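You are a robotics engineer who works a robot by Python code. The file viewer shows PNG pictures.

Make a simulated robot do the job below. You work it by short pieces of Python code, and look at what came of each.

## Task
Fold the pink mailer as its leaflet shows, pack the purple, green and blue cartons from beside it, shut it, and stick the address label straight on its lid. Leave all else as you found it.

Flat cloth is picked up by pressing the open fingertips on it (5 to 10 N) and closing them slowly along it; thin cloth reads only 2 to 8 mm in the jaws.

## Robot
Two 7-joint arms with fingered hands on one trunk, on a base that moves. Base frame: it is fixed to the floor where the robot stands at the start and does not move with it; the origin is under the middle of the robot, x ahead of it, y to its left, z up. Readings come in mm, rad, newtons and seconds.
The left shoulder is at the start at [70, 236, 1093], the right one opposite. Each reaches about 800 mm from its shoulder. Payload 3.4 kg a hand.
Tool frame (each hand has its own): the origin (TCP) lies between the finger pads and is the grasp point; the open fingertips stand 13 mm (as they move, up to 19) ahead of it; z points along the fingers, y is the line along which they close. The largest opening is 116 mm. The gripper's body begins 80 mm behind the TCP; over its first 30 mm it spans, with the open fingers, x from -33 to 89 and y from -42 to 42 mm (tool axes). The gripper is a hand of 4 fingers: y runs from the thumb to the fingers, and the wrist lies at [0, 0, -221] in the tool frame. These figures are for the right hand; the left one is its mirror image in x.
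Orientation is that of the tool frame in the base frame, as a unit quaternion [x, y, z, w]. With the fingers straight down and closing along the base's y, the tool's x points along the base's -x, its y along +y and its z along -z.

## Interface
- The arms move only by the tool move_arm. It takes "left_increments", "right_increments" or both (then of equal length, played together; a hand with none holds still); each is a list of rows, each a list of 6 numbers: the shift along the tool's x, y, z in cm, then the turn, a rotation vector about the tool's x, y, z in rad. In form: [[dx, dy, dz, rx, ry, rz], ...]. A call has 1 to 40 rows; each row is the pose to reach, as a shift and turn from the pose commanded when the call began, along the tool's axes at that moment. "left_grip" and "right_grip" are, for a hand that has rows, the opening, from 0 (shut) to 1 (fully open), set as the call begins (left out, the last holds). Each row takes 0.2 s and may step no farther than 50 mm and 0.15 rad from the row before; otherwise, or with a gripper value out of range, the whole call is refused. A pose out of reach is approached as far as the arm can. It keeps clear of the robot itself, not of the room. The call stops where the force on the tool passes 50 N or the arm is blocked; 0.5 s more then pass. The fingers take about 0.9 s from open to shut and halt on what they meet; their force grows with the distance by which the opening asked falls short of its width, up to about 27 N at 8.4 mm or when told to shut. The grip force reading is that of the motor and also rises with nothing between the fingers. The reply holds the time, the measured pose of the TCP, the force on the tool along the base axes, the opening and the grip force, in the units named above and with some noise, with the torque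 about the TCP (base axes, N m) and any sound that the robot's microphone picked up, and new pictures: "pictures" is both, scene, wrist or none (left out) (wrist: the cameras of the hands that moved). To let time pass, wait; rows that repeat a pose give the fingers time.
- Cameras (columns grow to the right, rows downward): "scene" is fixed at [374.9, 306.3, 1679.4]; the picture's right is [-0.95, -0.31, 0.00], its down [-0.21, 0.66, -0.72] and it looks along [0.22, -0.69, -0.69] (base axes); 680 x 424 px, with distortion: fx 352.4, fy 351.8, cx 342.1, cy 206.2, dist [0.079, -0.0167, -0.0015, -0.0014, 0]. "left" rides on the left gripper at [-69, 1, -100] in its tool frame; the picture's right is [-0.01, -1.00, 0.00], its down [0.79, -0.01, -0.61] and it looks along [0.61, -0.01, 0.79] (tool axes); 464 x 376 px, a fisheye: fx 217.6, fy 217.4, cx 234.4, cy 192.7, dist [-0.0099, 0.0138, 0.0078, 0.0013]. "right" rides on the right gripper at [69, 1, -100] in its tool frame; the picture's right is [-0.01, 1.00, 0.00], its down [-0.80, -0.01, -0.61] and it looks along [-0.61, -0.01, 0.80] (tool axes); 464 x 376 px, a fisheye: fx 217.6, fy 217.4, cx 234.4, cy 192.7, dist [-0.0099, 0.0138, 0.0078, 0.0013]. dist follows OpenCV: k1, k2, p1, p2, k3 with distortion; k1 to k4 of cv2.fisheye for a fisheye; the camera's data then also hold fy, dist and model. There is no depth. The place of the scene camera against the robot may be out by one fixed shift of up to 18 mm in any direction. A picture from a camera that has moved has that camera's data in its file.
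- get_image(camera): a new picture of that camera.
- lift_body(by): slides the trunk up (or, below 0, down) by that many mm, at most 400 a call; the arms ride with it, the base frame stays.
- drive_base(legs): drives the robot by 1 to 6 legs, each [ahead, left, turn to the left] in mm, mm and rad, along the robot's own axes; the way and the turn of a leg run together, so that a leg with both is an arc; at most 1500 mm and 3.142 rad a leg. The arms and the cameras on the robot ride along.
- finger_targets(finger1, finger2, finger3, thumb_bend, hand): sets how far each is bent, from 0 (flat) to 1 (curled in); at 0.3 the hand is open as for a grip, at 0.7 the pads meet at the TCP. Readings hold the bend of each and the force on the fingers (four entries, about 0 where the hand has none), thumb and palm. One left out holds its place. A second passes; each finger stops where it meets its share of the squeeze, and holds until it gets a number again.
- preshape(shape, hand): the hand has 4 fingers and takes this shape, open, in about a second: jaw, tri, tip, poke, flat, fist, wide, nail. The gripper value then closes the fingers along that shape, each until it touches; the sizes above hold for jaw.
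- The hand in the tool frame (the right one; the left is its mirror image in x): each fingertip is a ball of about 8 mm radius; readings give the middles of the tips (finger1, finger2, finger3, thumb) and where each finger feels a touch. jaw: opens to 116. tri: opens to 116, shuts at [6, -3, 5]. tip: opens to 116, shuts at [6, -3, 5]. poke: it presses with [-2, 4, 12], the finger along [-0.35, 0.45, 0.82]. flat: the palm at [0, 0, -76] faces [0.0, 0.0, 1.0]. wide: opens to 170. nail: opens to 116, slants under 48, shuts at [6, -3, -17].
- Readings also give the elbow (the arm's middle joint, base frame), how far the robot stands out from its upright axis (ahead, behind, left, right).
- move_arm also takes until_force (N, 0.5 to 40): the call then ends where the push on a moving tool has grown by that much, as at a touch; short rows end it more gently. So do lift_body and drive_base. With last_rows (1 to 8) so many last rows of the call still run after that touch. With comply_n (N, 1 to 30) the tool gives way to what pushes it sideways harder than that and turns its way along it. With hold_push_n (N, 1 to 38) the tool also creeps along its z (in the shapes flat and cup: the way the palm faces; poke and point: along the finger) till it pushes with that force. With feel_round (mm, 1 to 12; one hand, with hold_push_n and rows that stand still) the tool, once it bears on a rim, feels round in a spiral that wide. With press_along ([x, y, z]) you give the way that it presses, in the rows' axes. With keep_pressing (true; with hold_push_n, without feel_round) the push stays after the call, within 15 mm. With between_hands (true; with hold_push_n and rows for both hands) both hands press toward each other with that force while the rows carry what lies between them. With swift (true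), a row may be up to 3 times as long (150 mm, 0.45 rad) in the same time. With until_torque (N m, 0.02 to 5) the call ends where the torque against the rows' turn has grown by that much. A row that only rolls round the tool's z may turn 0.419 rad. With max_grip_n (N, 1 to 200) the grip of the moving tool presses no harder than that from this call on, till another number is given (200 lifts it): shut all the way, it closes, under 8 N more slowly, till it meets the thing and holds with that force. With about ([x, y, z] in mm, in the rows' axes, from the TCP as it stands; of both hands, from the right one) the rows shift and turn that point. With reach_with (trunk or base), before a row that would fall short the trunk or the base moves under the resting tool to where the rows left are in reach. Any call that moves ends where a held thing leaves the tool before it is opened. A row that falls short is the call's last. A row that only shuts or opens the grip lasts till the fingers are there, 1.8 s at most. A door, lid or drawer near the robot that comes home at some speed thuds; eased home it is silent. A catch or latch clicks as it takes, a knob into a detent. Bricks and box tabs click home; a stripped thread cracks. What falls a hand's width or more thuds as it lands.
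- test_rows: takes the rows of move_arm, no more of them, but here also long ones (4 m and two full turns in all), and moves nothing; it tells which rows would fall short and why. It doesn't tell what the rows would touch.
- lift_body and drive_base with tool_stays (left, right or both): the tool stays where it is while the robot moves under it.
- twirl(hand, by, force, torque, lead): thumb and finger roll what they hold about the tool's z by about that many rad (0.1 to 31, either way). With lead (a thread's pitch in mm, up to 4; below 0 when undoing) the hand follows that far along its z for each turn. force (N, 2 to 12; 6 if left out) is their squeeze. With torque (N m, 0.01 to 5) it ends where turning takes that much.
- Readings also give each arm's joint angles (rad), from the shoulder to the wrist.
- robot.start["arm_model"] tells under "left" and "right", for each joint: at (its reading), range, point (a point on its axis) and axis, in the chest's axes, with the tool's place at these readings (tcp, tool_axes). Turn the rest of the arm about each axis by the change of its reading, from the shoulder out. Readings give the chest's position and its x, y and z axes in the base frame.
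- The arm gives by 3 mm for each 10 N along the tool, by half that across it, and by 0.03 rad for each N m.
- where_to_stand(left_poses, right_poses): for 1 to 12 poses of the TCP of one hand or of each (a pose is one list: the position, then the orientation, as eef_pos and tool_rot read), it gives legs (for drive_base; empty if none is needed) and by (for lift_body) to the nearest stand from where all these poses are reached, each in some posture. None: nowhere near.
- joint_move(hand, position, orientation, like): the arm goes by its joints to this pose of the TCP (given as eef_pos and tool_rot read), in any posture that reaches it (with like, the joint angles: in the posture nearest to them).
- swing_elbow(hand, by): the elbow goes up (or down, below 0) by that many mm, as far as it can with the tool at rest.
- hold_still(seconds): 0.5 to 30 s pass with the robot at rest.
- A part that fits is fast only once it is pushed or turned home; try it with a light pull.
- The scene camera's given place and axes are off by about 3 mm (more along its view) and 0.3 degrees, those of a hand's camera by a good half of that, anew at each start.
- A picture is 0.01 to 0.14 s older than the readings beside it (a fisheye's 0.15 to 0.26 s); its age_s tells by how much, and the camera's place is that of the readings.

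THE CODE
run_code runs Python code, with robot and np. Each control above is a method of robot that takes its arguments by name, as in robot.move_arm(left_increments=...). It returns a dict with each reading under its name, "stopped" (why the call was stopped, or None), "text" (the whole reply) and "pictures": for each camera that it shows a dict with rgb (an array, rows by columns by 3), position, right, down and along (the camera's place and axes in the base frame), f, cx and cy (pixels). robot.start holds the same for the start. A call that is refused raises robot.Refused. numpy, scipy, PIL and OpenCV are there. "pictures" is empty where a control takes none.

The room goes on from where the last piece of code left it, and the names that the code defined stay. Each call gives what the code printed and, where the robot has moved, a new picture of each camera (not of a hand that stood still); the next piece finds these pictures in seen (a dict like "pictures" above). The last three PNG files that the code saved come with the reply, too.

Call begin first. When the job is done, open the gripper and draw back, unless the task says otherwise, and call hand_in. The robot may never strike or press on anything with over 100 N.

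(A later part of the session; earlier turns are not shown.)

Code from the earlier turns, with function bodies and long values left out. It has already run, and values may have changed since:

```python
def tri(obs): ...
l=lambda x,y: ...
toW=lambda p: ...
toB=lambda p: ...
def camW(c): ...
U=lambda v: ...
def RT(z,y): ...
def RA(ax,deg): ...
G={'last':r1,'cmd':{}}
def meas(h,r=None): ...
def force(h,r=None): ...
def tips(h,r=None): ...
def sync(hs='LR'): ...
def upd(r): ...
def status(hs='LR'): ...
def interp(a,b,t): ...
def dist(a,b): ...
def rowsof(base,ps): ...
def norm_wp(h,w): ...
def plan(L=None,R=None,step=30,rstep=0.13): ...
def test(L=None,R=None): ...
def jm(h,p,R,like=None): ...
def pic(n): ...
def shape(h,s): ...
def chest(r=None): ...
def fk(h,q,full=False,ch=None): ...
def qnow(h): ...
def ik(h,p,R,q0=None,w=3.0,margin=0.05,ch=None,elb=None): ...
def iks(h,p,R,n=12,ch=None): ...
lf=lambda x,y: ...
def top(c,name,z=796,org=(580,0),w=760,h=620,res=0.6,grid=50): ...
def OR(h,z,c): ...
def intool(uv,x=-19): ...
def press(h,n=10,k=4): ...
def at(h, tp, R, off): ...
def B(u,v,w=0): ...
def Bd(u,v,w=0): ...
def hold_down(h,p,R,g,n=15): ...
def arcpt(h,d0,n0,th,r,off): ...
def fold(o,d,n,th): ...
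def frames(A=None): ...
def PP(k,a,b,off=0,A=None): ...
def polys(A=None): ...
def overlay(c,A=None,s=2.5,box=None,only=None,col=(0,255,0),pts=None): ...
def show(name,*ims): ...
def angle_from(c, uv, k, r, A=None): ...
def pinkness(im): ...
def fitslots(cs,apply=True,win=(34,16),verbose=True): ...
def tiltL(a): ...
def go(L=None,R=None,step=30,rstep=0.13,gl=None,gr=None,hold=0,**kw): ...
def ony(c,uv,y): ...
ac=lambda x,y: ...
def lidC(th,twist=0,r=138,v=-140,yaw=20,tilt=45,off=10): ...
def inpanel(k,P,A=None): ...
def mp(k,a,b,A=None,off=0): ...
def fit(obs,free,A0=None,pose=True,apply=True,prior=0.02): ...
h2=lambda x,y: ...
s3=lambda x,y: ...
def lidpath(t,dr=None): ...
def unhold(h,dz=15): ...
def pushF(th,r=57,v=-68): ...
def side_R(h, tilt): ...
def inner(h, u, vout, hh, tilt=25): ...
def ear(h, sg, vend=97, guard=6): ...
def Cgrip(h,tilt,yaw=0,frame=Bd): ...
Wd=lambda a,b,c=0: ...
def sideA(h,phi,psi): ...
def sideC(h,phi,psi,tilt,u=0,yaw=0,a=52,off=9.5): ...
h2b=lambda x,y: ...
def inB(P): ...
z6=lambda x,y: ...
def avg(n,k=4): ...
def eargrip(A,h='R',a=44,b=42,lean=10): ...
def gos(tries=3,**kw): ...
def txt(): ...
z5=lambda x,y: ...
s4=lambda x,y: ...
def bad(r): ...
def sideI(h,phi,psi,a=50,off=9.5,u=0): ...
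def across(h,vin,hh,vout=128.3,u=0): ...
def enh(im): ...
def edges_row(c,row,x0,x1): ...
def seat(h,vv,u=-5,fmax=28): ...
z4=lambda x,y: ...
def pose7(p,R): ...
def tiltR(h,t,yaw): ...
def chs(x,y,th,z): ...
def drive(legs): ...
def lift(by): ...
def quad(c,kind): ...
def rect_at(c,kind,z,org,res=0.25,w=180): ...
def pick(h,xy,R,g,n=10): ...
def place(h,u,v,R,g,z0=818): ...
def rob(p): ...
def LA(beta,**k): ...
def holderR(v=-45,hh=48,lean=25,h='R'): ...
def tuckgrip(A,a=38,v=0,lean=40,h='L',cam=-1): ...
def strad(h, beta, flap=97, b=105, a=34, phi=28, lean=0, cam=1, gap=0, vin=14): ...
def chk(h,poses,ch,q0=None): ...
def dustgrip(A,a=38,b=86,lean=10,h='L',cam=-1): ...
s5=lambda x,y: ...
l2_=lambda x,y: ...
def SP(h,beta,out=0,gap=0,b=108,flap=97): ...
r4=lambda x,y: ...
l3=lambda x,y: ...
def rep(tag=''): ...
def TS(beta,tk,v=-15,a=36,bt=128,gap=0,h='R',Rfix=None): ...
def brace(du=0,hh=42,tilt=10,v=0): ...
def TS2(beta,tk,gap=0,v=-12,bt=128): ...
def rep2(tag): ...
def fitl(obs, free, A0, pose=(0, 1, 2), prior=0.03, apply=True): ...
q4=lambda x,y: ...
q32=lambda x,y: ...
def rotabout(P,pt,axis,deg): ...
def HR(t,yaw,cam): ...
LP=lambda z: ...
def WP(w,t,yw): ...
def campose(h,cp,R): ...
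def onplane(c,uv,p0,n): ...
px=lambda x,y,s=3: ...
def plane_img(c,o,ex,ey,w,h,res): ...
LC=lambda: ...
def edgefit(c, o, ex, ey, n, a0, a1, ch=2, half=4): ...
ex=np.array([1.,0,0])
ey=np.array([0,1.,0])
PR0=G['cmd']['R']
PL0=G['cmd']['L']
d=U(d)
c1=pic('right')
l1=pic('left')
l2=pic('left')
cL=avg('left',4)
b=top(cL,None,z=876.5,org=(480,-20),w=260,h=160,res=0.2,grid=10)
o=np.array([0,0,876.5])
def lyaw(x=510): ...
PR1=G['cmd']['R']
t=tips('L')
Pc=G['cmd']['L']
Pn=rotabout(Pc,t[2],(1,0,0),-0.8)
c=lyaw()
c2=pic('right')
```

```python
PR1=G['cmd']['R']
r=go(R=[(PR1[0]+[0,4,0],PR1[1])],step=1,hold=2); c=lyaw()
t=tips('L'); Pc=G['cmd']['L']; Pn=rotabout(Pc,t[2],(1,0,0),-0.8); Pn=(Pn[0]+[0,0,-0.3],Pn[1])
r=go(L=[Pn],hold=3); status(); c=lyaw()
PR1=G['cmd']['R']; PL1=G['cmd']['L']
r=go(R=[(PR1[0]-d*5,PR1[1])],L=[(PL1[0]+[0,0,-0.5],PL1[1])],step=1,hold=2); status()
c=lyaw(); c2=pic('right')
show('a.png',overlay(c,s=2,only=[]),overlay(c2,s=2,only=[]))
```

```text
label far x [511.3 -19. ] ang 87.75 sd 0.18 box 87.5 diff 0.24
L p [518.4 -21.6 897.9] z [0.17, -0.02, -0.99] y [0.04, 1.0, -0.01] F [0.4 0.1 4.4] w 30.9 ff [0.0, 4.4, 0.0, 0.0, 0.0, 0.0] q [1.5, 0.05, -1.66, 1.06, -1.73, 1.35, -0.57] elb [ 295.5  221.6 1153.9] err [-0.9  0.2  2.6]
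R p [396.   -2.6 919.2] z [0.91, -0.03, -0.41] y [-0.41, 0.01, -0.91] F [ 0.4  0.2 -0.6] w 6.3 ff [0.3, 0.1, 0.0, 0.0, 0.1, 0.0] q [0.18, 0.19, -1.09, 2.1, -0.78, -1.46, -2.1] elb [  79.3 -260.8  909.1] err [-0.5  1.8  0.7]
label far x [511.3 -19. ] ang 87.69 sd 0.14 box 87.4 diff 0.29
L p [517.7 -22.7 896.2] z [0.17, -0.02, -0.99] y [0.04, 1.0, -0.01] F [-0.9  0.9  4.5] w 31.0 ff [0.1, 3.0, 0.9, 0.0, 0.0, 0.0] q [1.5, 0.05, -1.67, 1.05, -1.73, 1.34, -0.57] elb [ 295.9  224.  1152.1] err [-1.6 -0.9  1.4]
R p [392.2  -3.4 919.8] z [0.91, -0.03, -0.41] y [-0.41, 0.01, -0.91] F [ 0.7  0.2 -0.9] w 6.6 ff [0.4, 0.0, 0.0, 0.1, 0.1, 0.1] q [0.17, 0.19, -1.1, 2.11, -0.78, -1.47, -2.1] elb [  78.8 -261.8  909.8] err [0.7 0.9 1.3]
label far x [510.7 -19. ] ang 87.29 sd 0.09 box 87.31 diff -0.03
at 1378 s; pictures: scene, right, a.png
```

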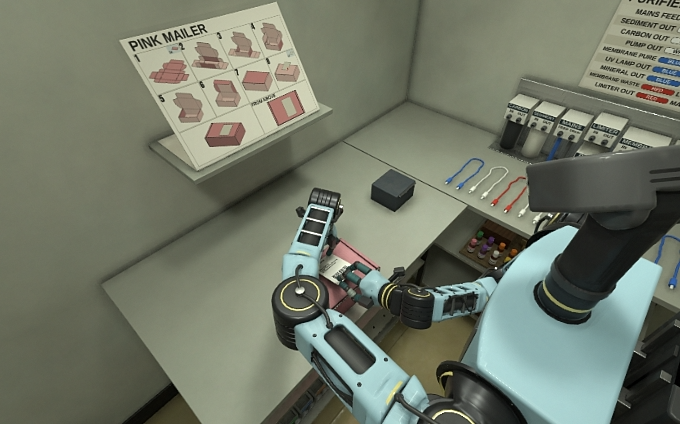

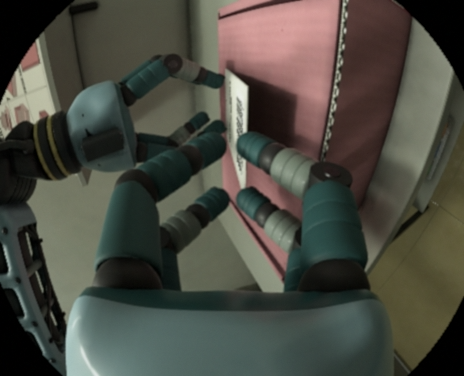

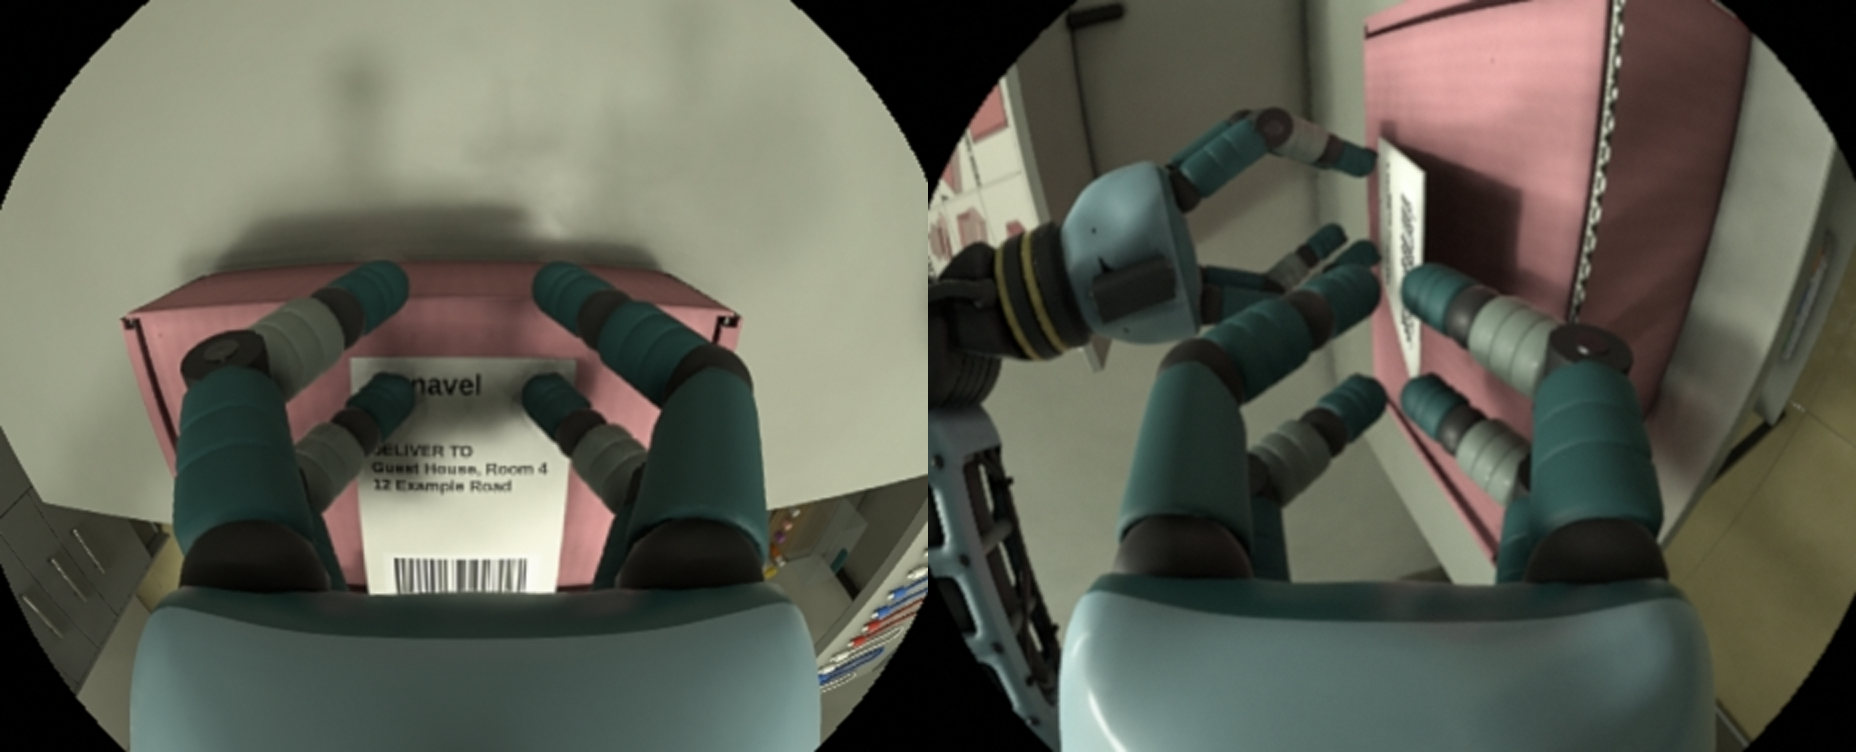

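```python
PR1=G['cmd']['R']; PL1=G['cmd']['L']
r=go(R=[(PR1[0]-d*14,PR1[1])],L=[(PL1[0]+[0,0,-1.4],PL1[1])],step=1.4,hold=3); status()
c=lyaw(); c2=pic('right')
show('a.png',overlay(c,s=2,only=[]),overlay(c2,s=2,only=[]))
```

```text
L p [519.5 -21.2 893.2] z [0.17, -0.02, -0.98] y [0.04, 1.0, -0.01] F [ 0.4 -0.1 -0.1] w 31.0 ff [0.0, 0.0, 0.1, 0.1, 0.0, 0.0] q [1.49, 0.05, -1.67, 1.06, -1.73, 1.34, -0.57] elb [ 295.9  224.  1155.1] err [ 0.2  0.5 -0.2]
R p [378.4  -2.4 919.9] z [0.91, -0.03, -0.41] y [-0.41, 0.01, -0.91] F [0.  0.1 0.5] w 8.0 ff [0.0, 0.0, 0.1, 0.0, 0.1, 0.0] q [0.14, 0.2, -1.13, 2.14, -0.82, -1.48, -2.1] elb [  70.3 -265.2  910.6] err [0.8 1.4 1.4]
label far x [509.7 -19. ] ang 89.1 sd 0.43 box 87.3 diff 1.8
at 1381 s; pictures: scene, right, a.png
```

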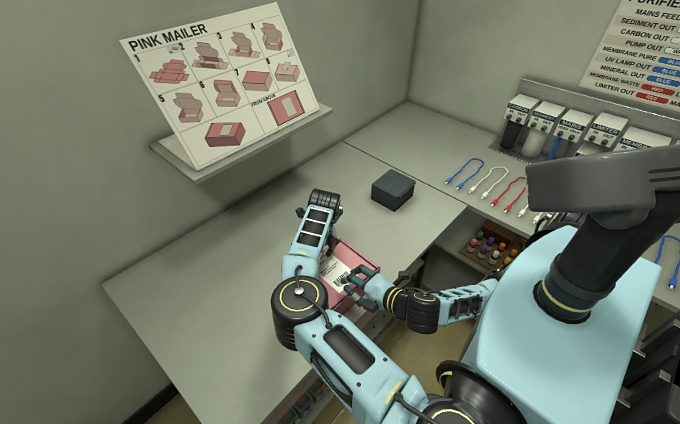

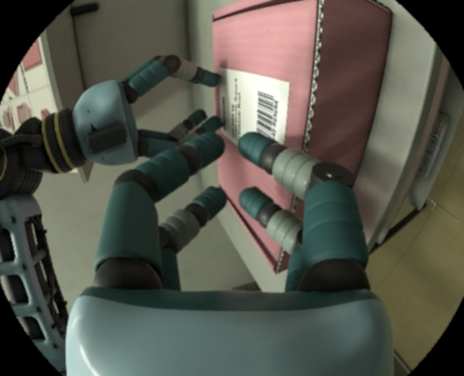

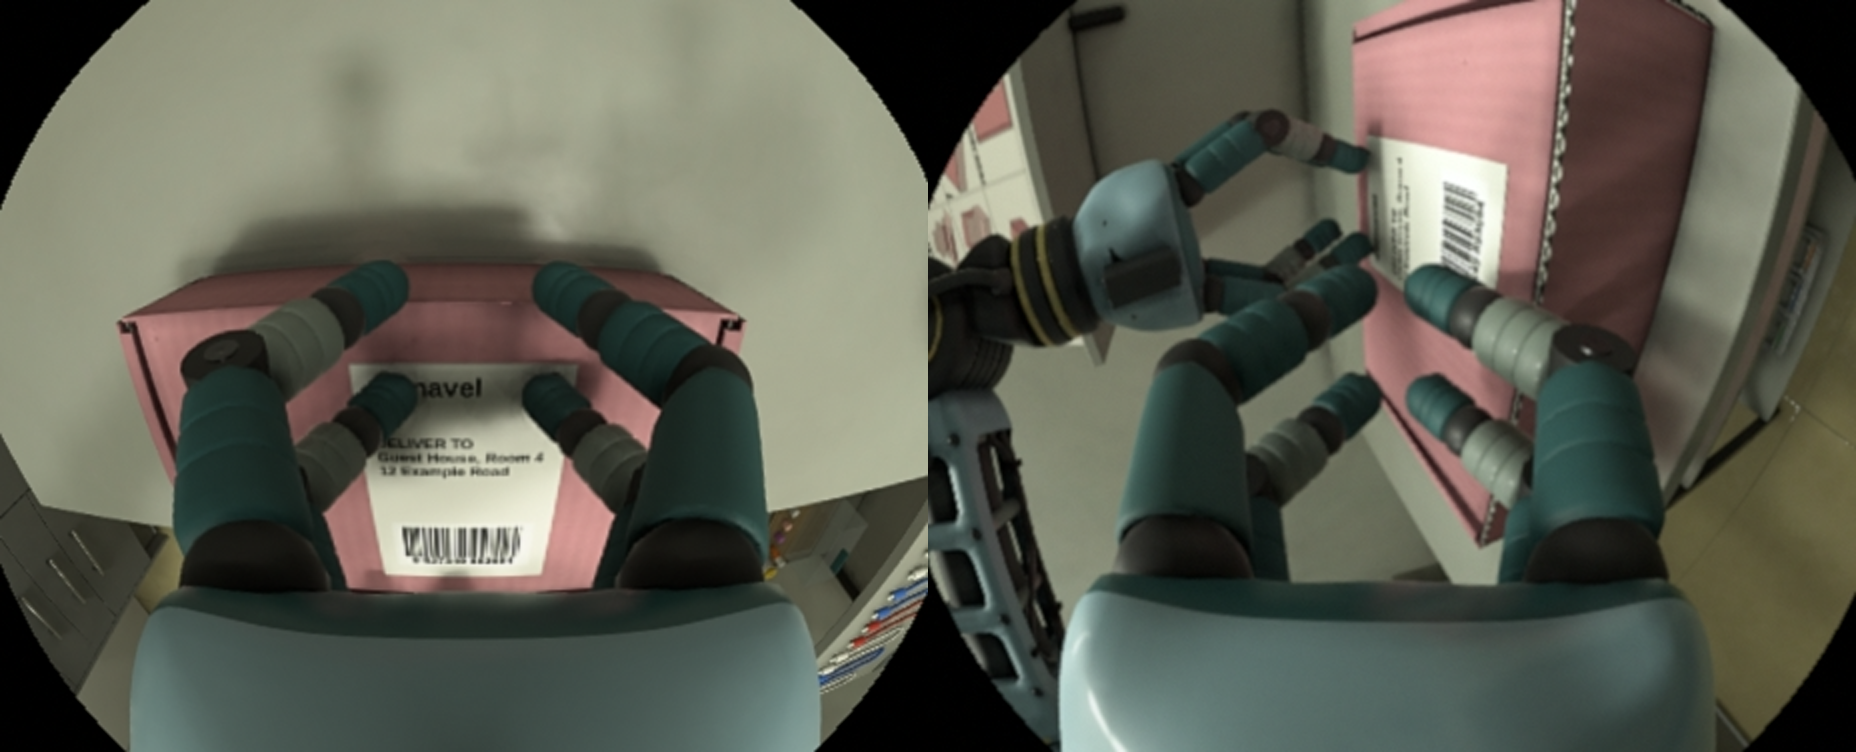

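```python
PR1=G['cmd']['R']; PL1=G['cmd']['L']
wr=[(PR1[0]-d*10+[0,0,40],PR1[1]),((370,-130,985),HR(24,-5,-1)),((380,-230,1000),HR(24,-10,-1))]
test(R=wr)
r=go(R=wr,step=20,until_force=4); status('R')
VL3=campose('L',(455,-15,1060),tiltR('L',33,-2.3)); print(VL3[0])
wl=[(PL1[0]+[0,0,25],PL1[1]),(PL1[0]+[-20,0,55],PL1[1]),VL3]
test(L=wl)
r=go(L=wl[:1],step=8); r=go(L=wl[1:],gl=1.0,step=20,rstep=0.1,until_force=4); status('L')
cL=avg('left',5)
b=top(cL,None,z=876,org=(453,-5),w=280,h=200,res=0.2,grid=20)
show('a.png',b)
```

```text
right hand would fall short: row 2, 3 (row 2: joint 4 at its end (1 is at the shoulder); short by 27.0 mm and 0.0 rad; the last pose is in reach with the trunk moved by 100.0 mm; with reach_with the robot looks for a place from which the rows are in reach)
right fingertips at the last pose, as now bent (base frame): [[411.0, -427.0, 989.0], [432.0, -395.0, 988.0], [441.0, -401.0, 1009.0], [419.0, -431.0, 1010.0]]
   !! right hand out of reach, approached as far as the arm can: row 9 (row 9: joint 4 at its end (1 is at the shoulder); short by 9.0 mm and 0.0 rad)
   off R 130.3 0.098
R p [ 371.3 -101.4  980.8] z [0.91, -0.07, -0.42] y [-0.41, 0.03, -0.91] F [-0.2 -0.6 -0.3] w 8.0 ff [0.1, 0.1, 0.0, 0.1, 0.1, 0.0] q [0.09, 0.43, -0.93, 2.51, -0.65, -1.58, -2.24] elb [  58.  -325.9  922.7] err [0. 0. 0.]
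[451.6 -15.9 938.6]
every row is in reach
left fingertips at the last pose, as now bent (base frame): [[601.0, -233.0, 945.0], [572.0, -219.0, 924.0], [551.0, -261.0, 924.0], [579.0, -276.0, 945.0]]
L p [451.2 -16.  938.9] z [0.55, -0.02, -0.84] y [0.04, 1.0, -0.0] F [0.7 0.3 0.1] w 116.1 ff [0.1, 0.0, 0.0, 0.0, 0.1, 0.1] q [1.63, 0.28, -1.78, 1.83, -2.16, 1.36, 0.06] elb [ 292.2  284.5 1185.2] err [-0.3 -0.1  0.3]
at 1392 s; pictures: scene, right, left, a.png
```

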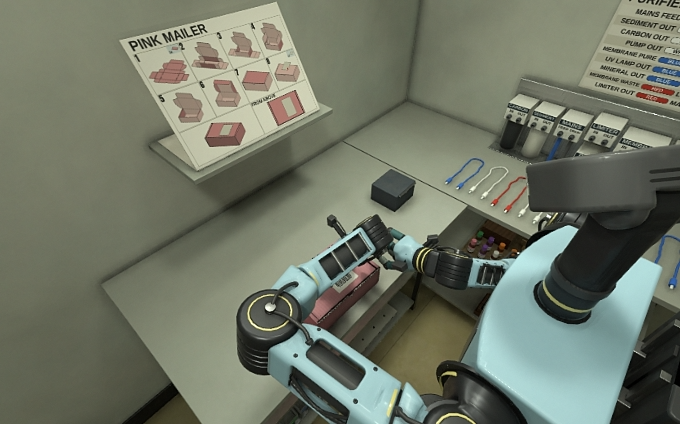

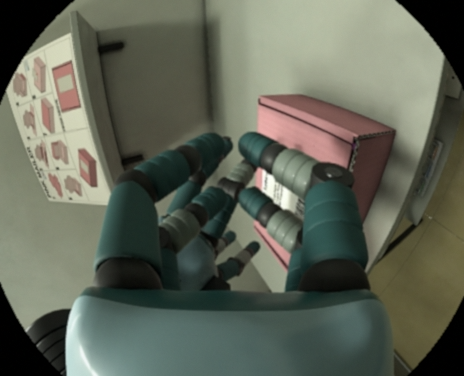

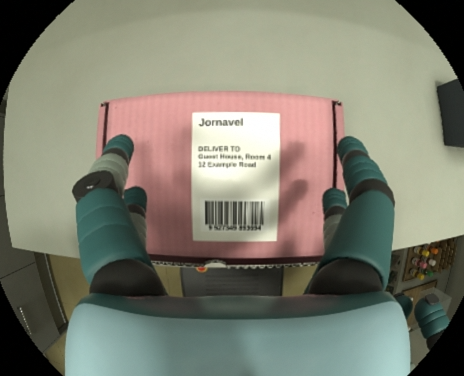

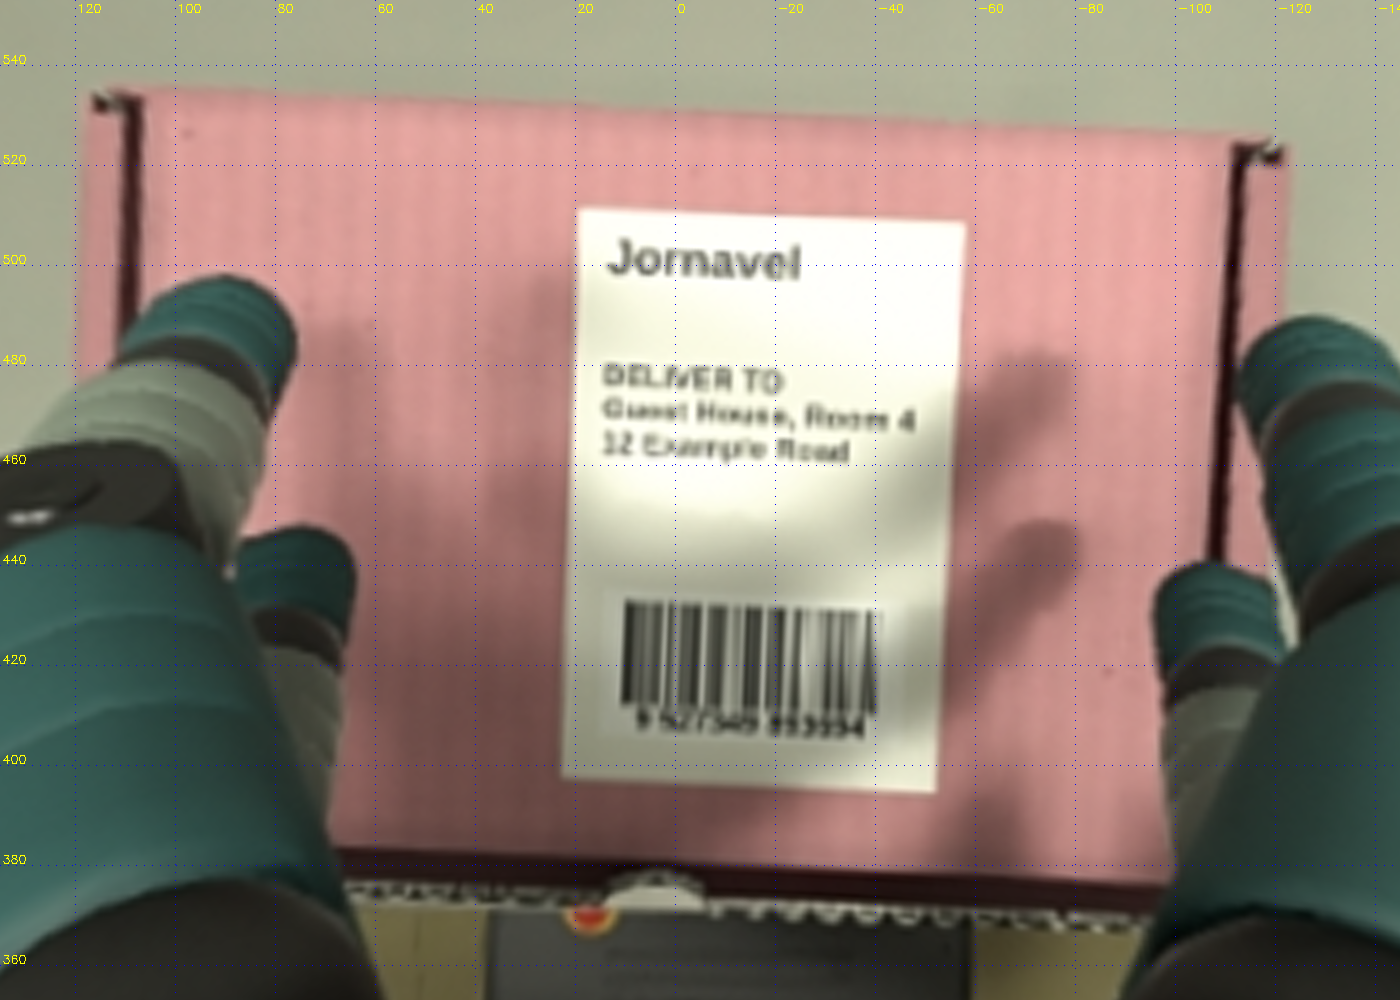

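```python
Rv=tiltR('L',0,-2.3)
LCEN=np.array([453,-17.5,876.]); ub=np.array([np.cos(np.radians(-2.3)),np.sin(np.radians(-2.3)),0]); vb=np.array([-ub[1],ub[0],0])
def LP_(u,v,h): return LCEN+ub*u+vb*v+np.array([0,0,h])
r=go(L=[G['cmd']['L']],gl=0.33,hold=4)
r=go(L=[(LP_(25,10,60),tiltR('L',12,-2.3))],step=15,rstep=0.08,until_force=3); status('L')
wr=[((385,-135,960),HR(24,-4,-1)),((420,-200,955),HR(24,-2,-1)),((440,-260,975),HR(24,0,-1))]
test(R=wr)
test(L=[(LP_(u,0,14),Rv) for u in (28,0,-28)])
```

```text
L p [477.3  -8.  936.8] z [0.21, -0.01, -0.98] y [0.04, 1.0, -0.01] F [ 0.6 -0.3 -0.2] w 37.6 ff [0.0, 0.1, 0.0, 0.0, 0.0, 0.0] q [1.59, 0.22, -1.66, 1.42, -1.74, 1.4, -0.37] elb [ 293.2  270.7 1176.7] err [-1.1  0.5  0.8]
every row is in reach
right fingertips at the last pose, as now bent (base frame): [[455.0, -482.0, 964.0], [470.0, -447.0, 963.0], [479.0, -451.0, 983.0], [463.0, -485.0, 985.0]]
every row is in reach
left fingertips at the last pose, as now bent (base frame): [[578.0, -220.0, 885.0], [544.0, -203.0, 885.0], [520.0, -251.0, 885.0], [554.0, -268.0, 885.0]]
at 1397 s; pictures: scene, left
```

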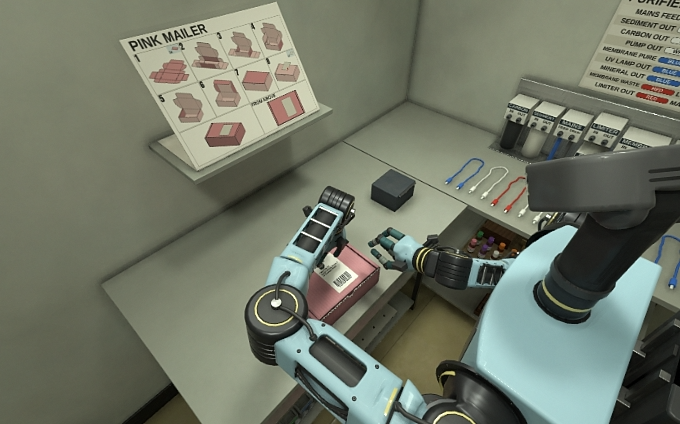

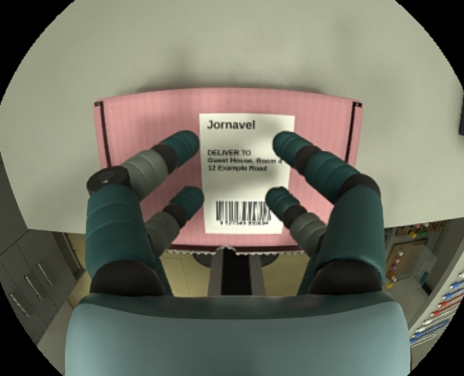

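```python
r=go(R=wr,step=20,until_force=4); status('R')
Rv=tiltR('L',1.2,-2.3)
def pressat(u,v,F=10,T=1.5):
    r=go(L=[(LP_(u,v,24),Rv)],step=15,rstep=0.08,until_force=3)
    if r['stopped']: return r
    r=go(L=[(LP_(u,v,9),Rv)],step=1.5,until_force=2)
    z0=tips('L')[:,2].round(1)
    n=int(T/0.2)
    r=go(L=[G['cmd']['L']],hold=n,hold_push_n=F)
    print(u,v,'touch',z0,'pressed',tips('L')[:,2].round(1),'F',force('L'),r['left_finger forces'])
    return r
def up():
    P=G['cmd']['L']; return go(L=[(P[0]+[0,0,14],P[1])],step=5)
r=pressat(0,0,10,2.4); print(r['text'][:300]); c1=pic('left'); c2=pic('right'); up(); c3=pic('left')
show('a.png',overlay(c1,s=2,only=[]),overlay(c3,s=2,only=[]))
```

```text
R p [ 440.5 -261.5  975.7] z [0.92, -0.0, -0.4] y [-0.4, 0.0, -0.92] F [-0.   0.8  0. ] w 8.0 ff [0.0, 0.0, 0.1, 0.0, 0.0, 0.0] q [-0.18, 1.14, -0.23, 2.47, -0.02, -0.99, -1.98] elb [  23.4 -476.7 1054.6] err [ 0.5 -1.5  0.7]
   STOP stopped in row 10 (left hand): the force on the tool changed by as much as was asked; the 
0 0 touch [883.7 882.4 883.6 883.9] pressed [884.8 884.1 882.  884.6] F [ 1.5 -0.6  9.6] [2.0, 0.8, 3.7, 0.0, 2.0, 0.0]
time: 1412.8
left_eef_pos: [574.4, -251.1, 888.0]
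left_tool_rot: [0.23, 0.973, -0.003, 0.014]
left_wrist_force: [1.1, -1.2, 9.6]
left_mean force: [0.81, -0.89, 9.08]
left_torque: [-0.08, 0.02, 0.0]
left_grip_width: 39.3
left_finger_force: 0.2
left_shape: jaw
left_bend: [0.57, 0.57, 0.56, 0.57]
left_
at 1414 s; pictures: scene, right, left, a.png
```

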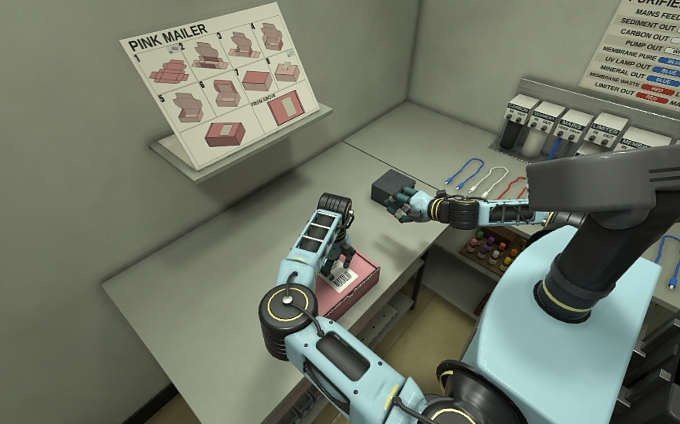

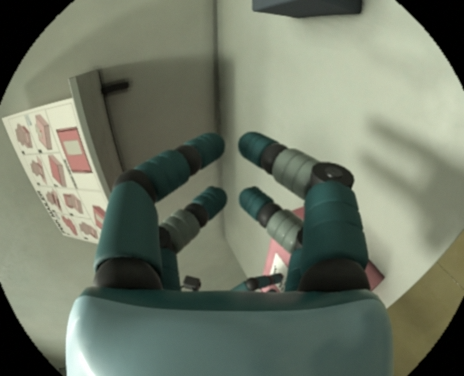

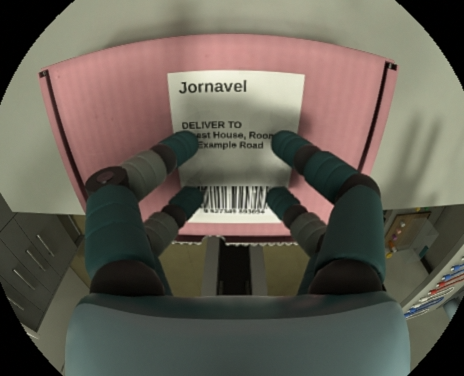

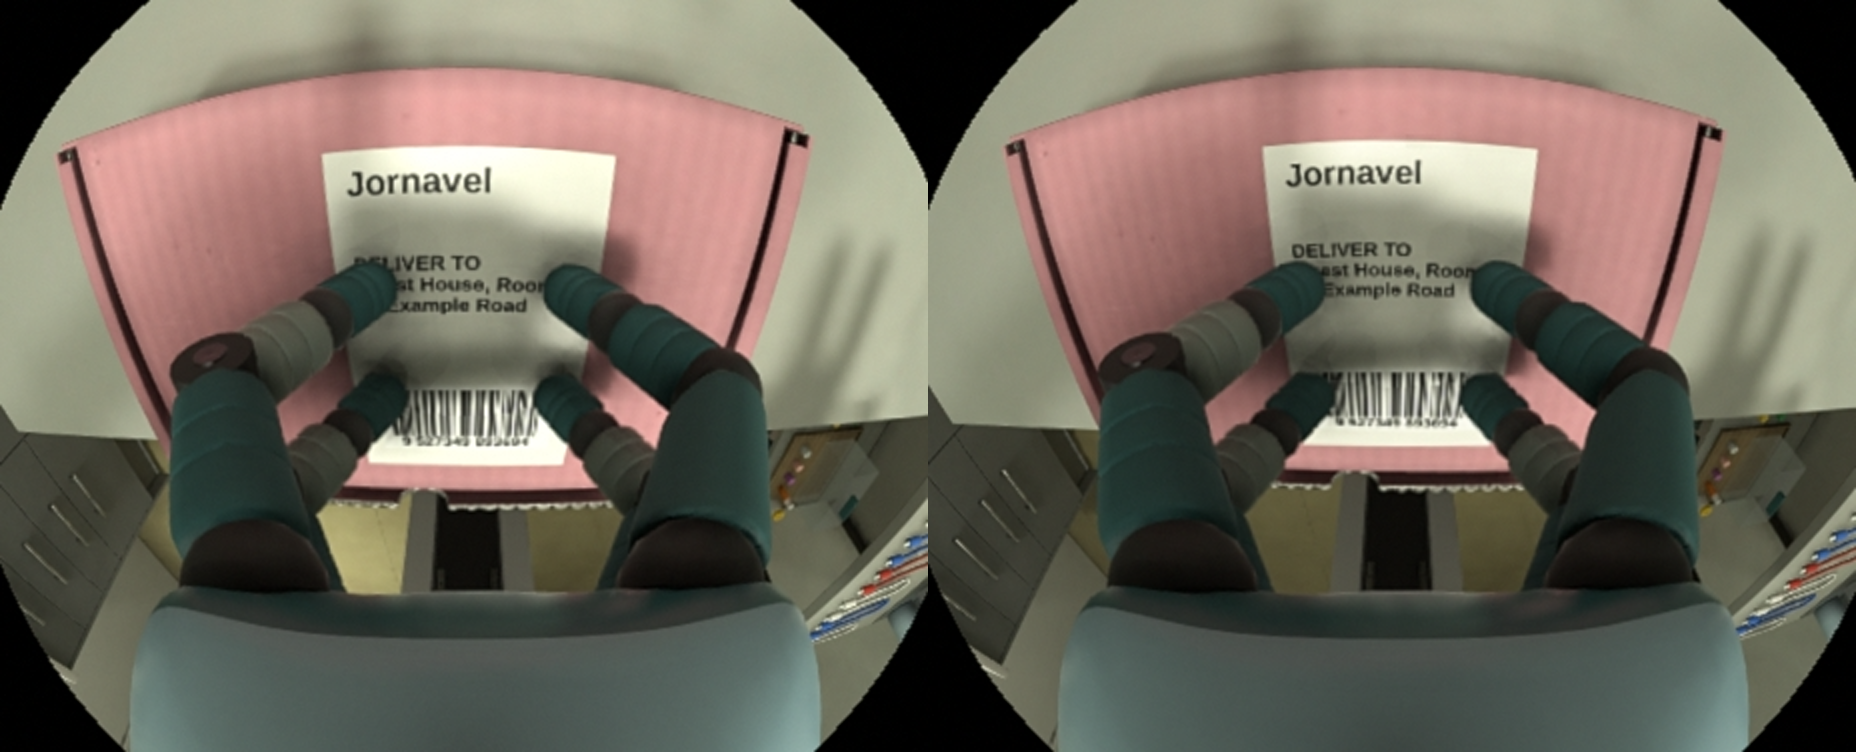

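```python
for u in (29,-29):
    r=pressat(u,0,12,2.4); up()
go(L=[G['cmd']['L']],gl=0.06,hold=4)
for u in (-29,0,29):
    r=pressat(u,0,12,2.4); up()
status('L')
```

```text
STOP stopped in row 7 (left hand): the force on the tool changed by as much as was asked; the c
29 0 touch [886.1 884.4 884.9 885.9] pressed [884.5 884.5 883.4 885. ] F [-0.1  0.2 11.1] [4.0, 0.1, 0.9, 0.0, 6.5, 0.1]
   STOP stopped in row 8 (left hand): the force on the tool changed by as much as was asked; the c
-29 0 touch [883.1 883.6 882.8 883.5] pressed [882.8 882.8 882.1 883.3] F [-0.4  1.3 11.9] [5.3, 0.1, 0.0, 0.0, 6.5, 0.1]
   STOP stopped in row 8 (left hand): the force on the tool changed by as much as was asked; the c
-29 0 touch [883.  883.5 882.7 883.4] pressed [884.4 883.7 883.  884. ] F [-2.4  1.1 10.6] [4.5, 0.0, 0.0, 0.0, 6.7, 0.0]
   STOP stopped in row 6 (left hand): the force on the tool changed by as much as was asked; the c
0 0 touch [882.5 883.6 882.7 884.5] pressed [883.2 883.5 882.7 883.4] F [-1.   2.7 15.3] [2.5, 2.9, 1.6, 0.0, 7.9, 0.0]
   STOP stopped in row 6 (left hand): the force on the tool changed by as much as was asked; the c
29 0 touch [885.2 885.8 886.2 885. ] pressed [884.9 885.2 885.5 885.9] F [ 0.2  0.2 11.7] [5.0, 0.1, 0.0, 0.1, 6.1, 0.0]
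L p [481.9 -19.5 896.9] z [0.01, 0.0, -1.0] y [0.04, 1.0, 0.0] F [ 0.5  1.2 -1. ] w 8.3 ff [0.1, 0.0, 0.0, 0.0, 0.0, 0.0] q [1.49, 0.06, -1.64, 1.06, -1.61, 1.46, -0.59] elb [ 295.   226.  1156.3] err [-0.8 -1.  -6.6]
at 1453 s; pictures: scene, left
```

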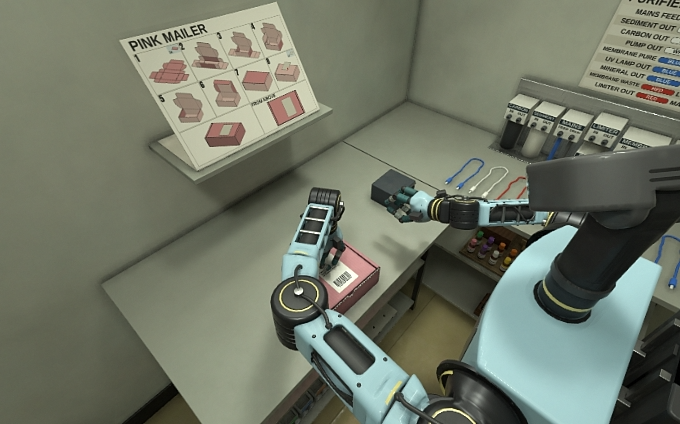

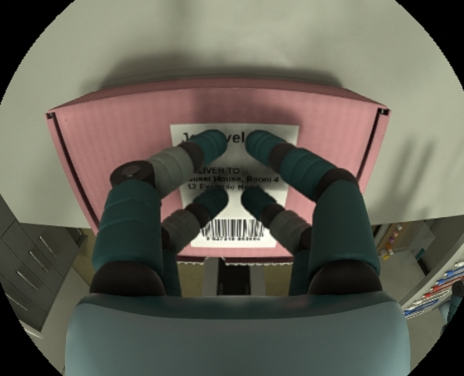

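```python
r=robot.hold_still(seconds=0.5); G['last']=r; sync('L')
def up():
    P=G['cmd']['L']; r=go(L=[(P[0]+[0,0,22],P[1])],step=6,hold=2); sync('L'); return r
up()
Rv=tiltR('L',6,-2.3)
r=pressat(-28,0,12,2.4); up()
r=pressat(-3,0,12,2.4); up()
go(L=[G['cmd']['L']],gl=0.35,hold=4)
r=pressat(-28,0,12,2.4); print(tips('L')); up()
r=pressat(-3,0,12,2.4); up()
status('L')
```

```text
STOP stopped in row 10 (left hand): the force on the tool changed by as much as was asked; the 
-28 0 touch [885.8 881.9 882.3 885.8] pressed [885.3 880.1 880.7 885.3] F [ 0.3  1.5 12.1] [0.0, 7.0, 4.7, 0.1, 0.1, 0.0]
   STOP stopped in row 10 (left hand): the force on the tool changed by as much as was asked; the 
-3 0 touch [887.9 883.1 883.5 888. ] pressed [887.4 882.6 883.1 887.5] F [ 0.5  2.  12.1] [0.0, 8.3, 3.0, 0.0, 0.1, 0.0]
   STOP stopped in row 10 (left hand): the force on the tool changed by as much as was asked; the 
-28 0 touch [887.1 881.6 881.5 887.3] pressed [886.2 881.9 880.7 886.3] F [-0.5  0.6 13. ] [0.0, 6.9, 5.9, 0.0, 0.0, 0.0]
[[446.6  10.1 886.2]
 [408.9  11.5 881.9]
 [406.9 -44.  880.7]
 [444.7 -46.6 886.3]]
   STOP stopped in row 10 (left hand): the force on the tool changed by as much as was asked; the 
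-3 0 touch [888.5 882.4 883.2 888.5] pressed [887.1 880.9 882.  887.2] F [ 0.   1.4 11.6] [0.1, 6.9, 4.9, 0.1, 0.0, 0.0]
L p [451.6 -18.3 907. ] z [0.11, -0.0, -0.99] y [0.03, 1.0, 0.0] F [-0.2  0.1 -0.2] w 40.1 ff [0.1, 0.0, 0.0, 0.0, 0.0, 0.0] q [1.52, 0.18, -1.66, 1.4, -1.7, 1.43, -0.36] elb [ 297.5  259.6 1160.4] err [0. 0. 0.]
at 1490 s; pictures: scene, left
```

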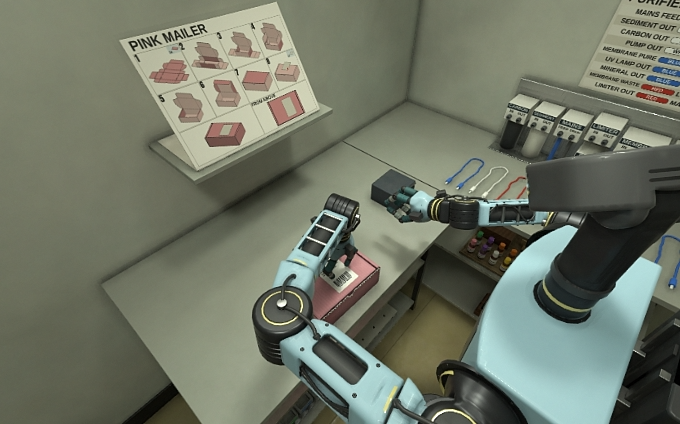

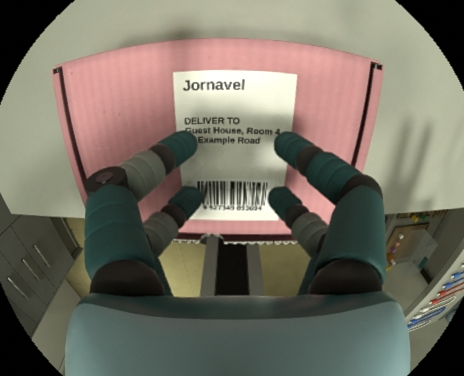

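```python
def relpos(c):
    o=np.array([0,0,876.])
    res={}
    for k,(a0,a1,ch) in dict(lfar=((508.5,-50),(511,12),1),lleft=((482,20),(507,19),1),lright=((480,-56.5),(505,-57.5),1),bback=((528,-70),(533,60),0),bleft=((480,120),(525,118),0),bright=((475,-120.5),(518,-122.5),0)).items():
        m,a,s=edgefit(c,o,ex,ey,30,a0,a1,ch,6); 
        dd=U(np.array(a1,float)-a0); m0=(np.array(a0)+np.array(a1))/2
        m,a,s=edgefit(c,o,ex,ey,30,np.array(a0)+m-m0,np.array(a1)+m-m0,ch,2.5); res[k]=(m.round(1).tolist(),round(float(a),2),round(float(s),2))
    print(res); return res
HOV=(LP_(18,0,30),Rv)
r=go(L=[HOV],step=10,hold=3); cA=avg('left',4); relpos(cA)
r=go(L=[(LP_(18,0,10),Rv)],step=1.2,until_force=2); r=robot.hold_still(seconds=0.6); G['last']=r; status('L')
Pc=G['cmd']['L']
r=go(L=[(Pc[0]+ub*4.5,Pc[1])],step=0.6,hold=2); status('L')
up(); r=go(L=[HOV],step=10,hold=3); cB=avg('left',4); relpos(cB)
show('a.png',top(cA,None,z=876,org=(453,-5),w=280,h=200,res=0.3,grid=20),top(cB,None,z=876,org=(453,-5),w=280,h=200,res=0.3,grid=20))
```

```text
{'lfar': ([510.4, -19.0], 87.73, 0.04), 'lleft': ([494.5, 19.3], 0.17, 0.45), 'lright': ([492.5, -57.4], -3.67, 0.38), 'bback': ([531.9, -5.1], 87.52, 0.04), 'bleft': ([502.4, 117.8], -2.32, 0.19), 'bright': ([496.5, -121.6], -3.54, 0.25)}
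   STOP stopped in row 16 (left hand): the force on the tool changed by as much as was asked; the 
L p [471.1 -18.9 890. ] z [0.1, -0.01, -1.0] y [0.04, 1.0, -0.01] F [0.2 0.1 0.1] w 41.3 ff [0.0, 0.0, 0.0, 0.0, 0.1, 0.0] q [1.49, 0.14, -1.66, 1.27, -1.71, 1.4, -0.45] elb [ 297.2  247.6 1149.8] err [0.  0.  0.2]
L p [474.4 -18.2 890.9] z [0.1, -0.01, -1.0] y [0.04, 1.0, -0.01] F [-0.5 -1.3 -0.1] w 40.9 ff [0.0, 0.1, 0.1, 0.0, 0.1, 0.1] q [1.49, 0.13, -1.66, 1.25, -1.7, 1.4, -0.47] elb [ 297.4  244.  1152.3] err [-1.2  0.9  1.1]
{'lfar': ([511.1, -19.1], 87.76, 0.06), 'lleft': ([494.5, 19.1], -0.8, 0.62), 'lright': ([492.5, -56.4], -4.4, 0.53), 'bback': ([532.4, -5.1], 87.52, 0.05), 'bleft': ([502.4, 116.6], -1.98, 0.22), 'bright': ([496.6, -119.5], -3.23, 0.23)}
at 1500 s; pictures: scene, left, a.png
```

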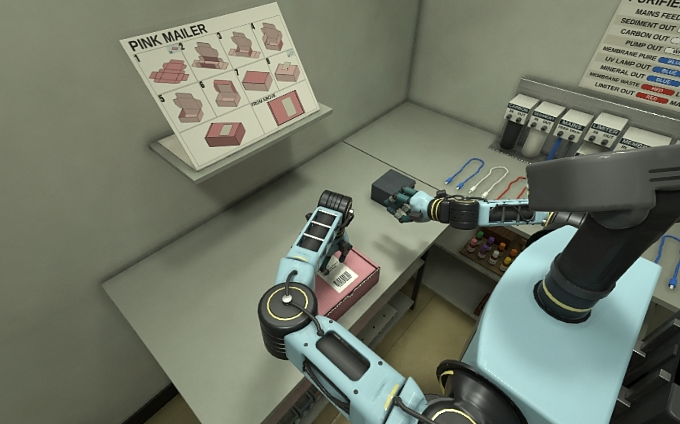

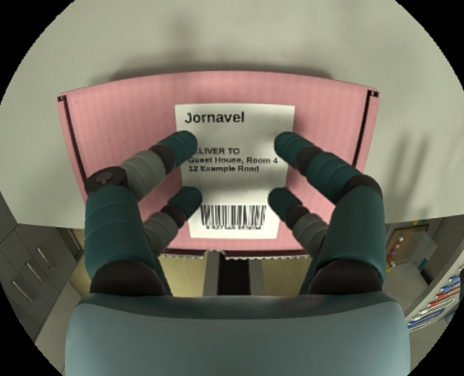

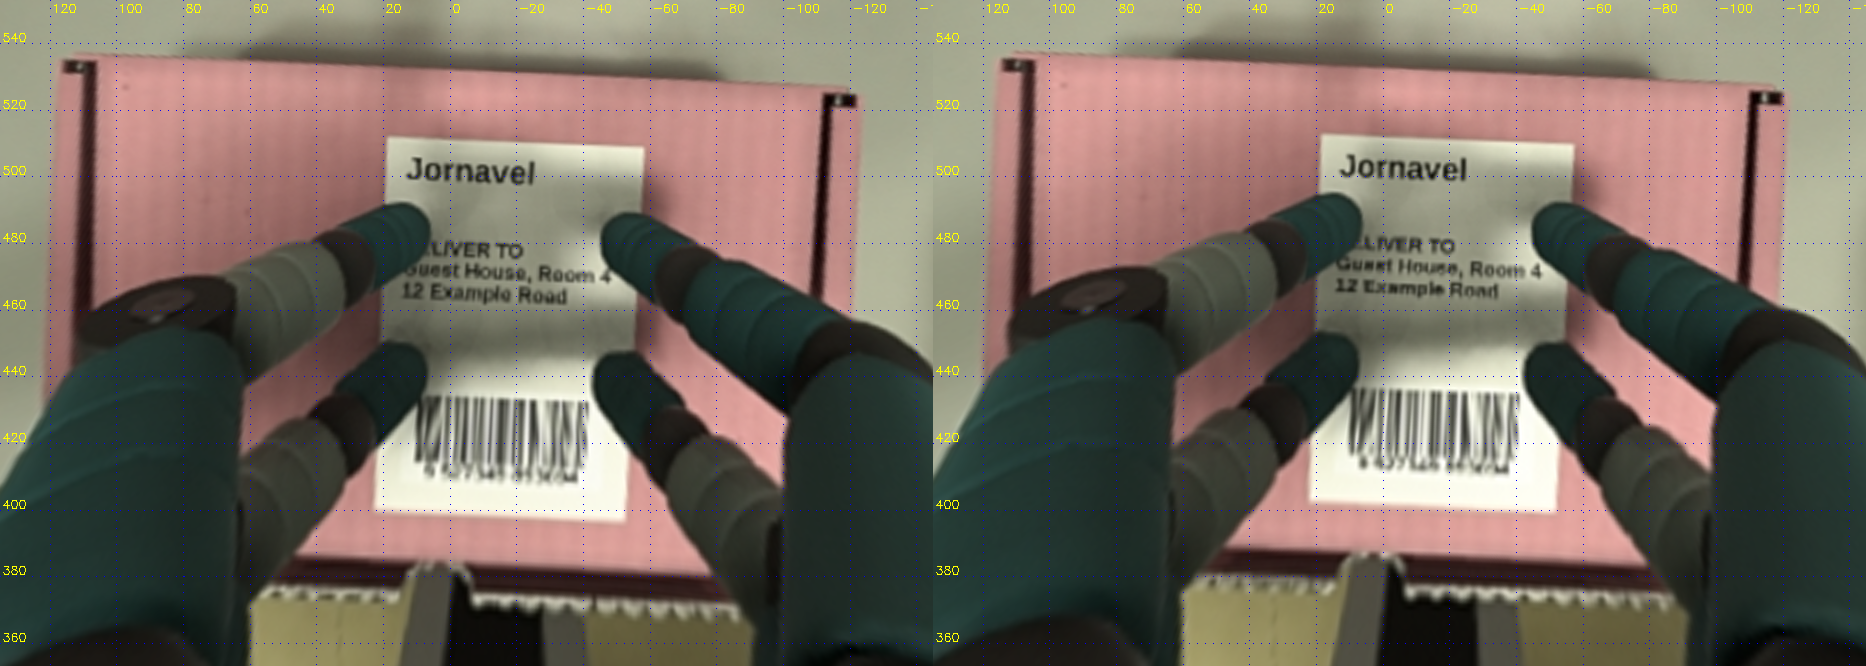

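```python
r=go(L=[(LP_(18,0,9),Rv)],step=1.2,until_force=2); r=robot.hold_still(seconds=0.6); G['last']=r; status('L')
for i in range(5):
    if force('L')[2]>2.3: break
    Pc=G['cmd']['L']; r=go(L=[(Pc[0]+[0,0,-0.7],Pc[1])],hold=3); print(force('L'),r['left_finger forces'])
Pc=G['cmd']['L']
r=go(L=[(Pc[0]+ub*5,Pc[1])],step=0.6,hold=2); status('L')
up(); r=go(L=[HOV],step=10,hold=3); cB=avg('left',4); relpos(cB)
show('a.png',top(cA,None,z=876,org=(453,-5),w=280,h=200,res=0.3,grid=20),top(cB,None,z=876,org=(453,-5),w=280,h=200,res=0.3,grid=20))
```

```text
STOP stopped in row 16 (left hand): the force on the tool changed by as much as was asked; the 
L p [471.8 -19.  890.7] z [0.11, -0.0, -0.99] y [0.04, 1.0, 0.0] F [-0.7 -0.6  0.5] w 41.2 ff [0.0, 0.0, 0.0, 0.1, 0.1, 0.1] q [1.49, 0.14, -1.67, 1.27, -1.71, 1.4, -0.45] elb [ 295.1  246.  1150.7] err [-0.   0.1  0.1]
[0.3 0.1 1.9] [0.0, 2.4, 0.1, 0.0, 0.1, 0.2]
[-0.   0.3  2.1] [0.0, 0.9, 2.5, 0.0, 0.0, 0.0]
[ 0.8 -0.5  3.8] [0.1, 1.7, 2.4, 0.0, 0.1, 0.1]
L p [475.4 -18.7 890.3] z [0.1, -0.0, -0.99] y [0.04, 1.0, 0.0] F [-2.2  0.7  5.5] w 40.9 ff [0.1, 2.7, 2.9, 0.1, 0.0, 0.0] q [1.49, 0.13, -1.67, 1.24, -1.7, 1.4, -0.47] elb [ 295.8  241.1 1150. ] err [-1.4  0.6  1.8]
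{'lfar': ([510.7, -19.0], 87.49, 0.05), 'lleft': ([494.5, 19.5], 2.26, 0.61), 'lright': ([492.5, -56.0], -2.85, 0.59), 'bback': ([532.0, -5.1], 87.44, 0.04), 'bleft': ([502.4, 117.5], -2.05, 0.21), 'bright': ([496.6, -119.1], -3.33, 0.23)}
at 1511 s; pictures: scene, a.png
```

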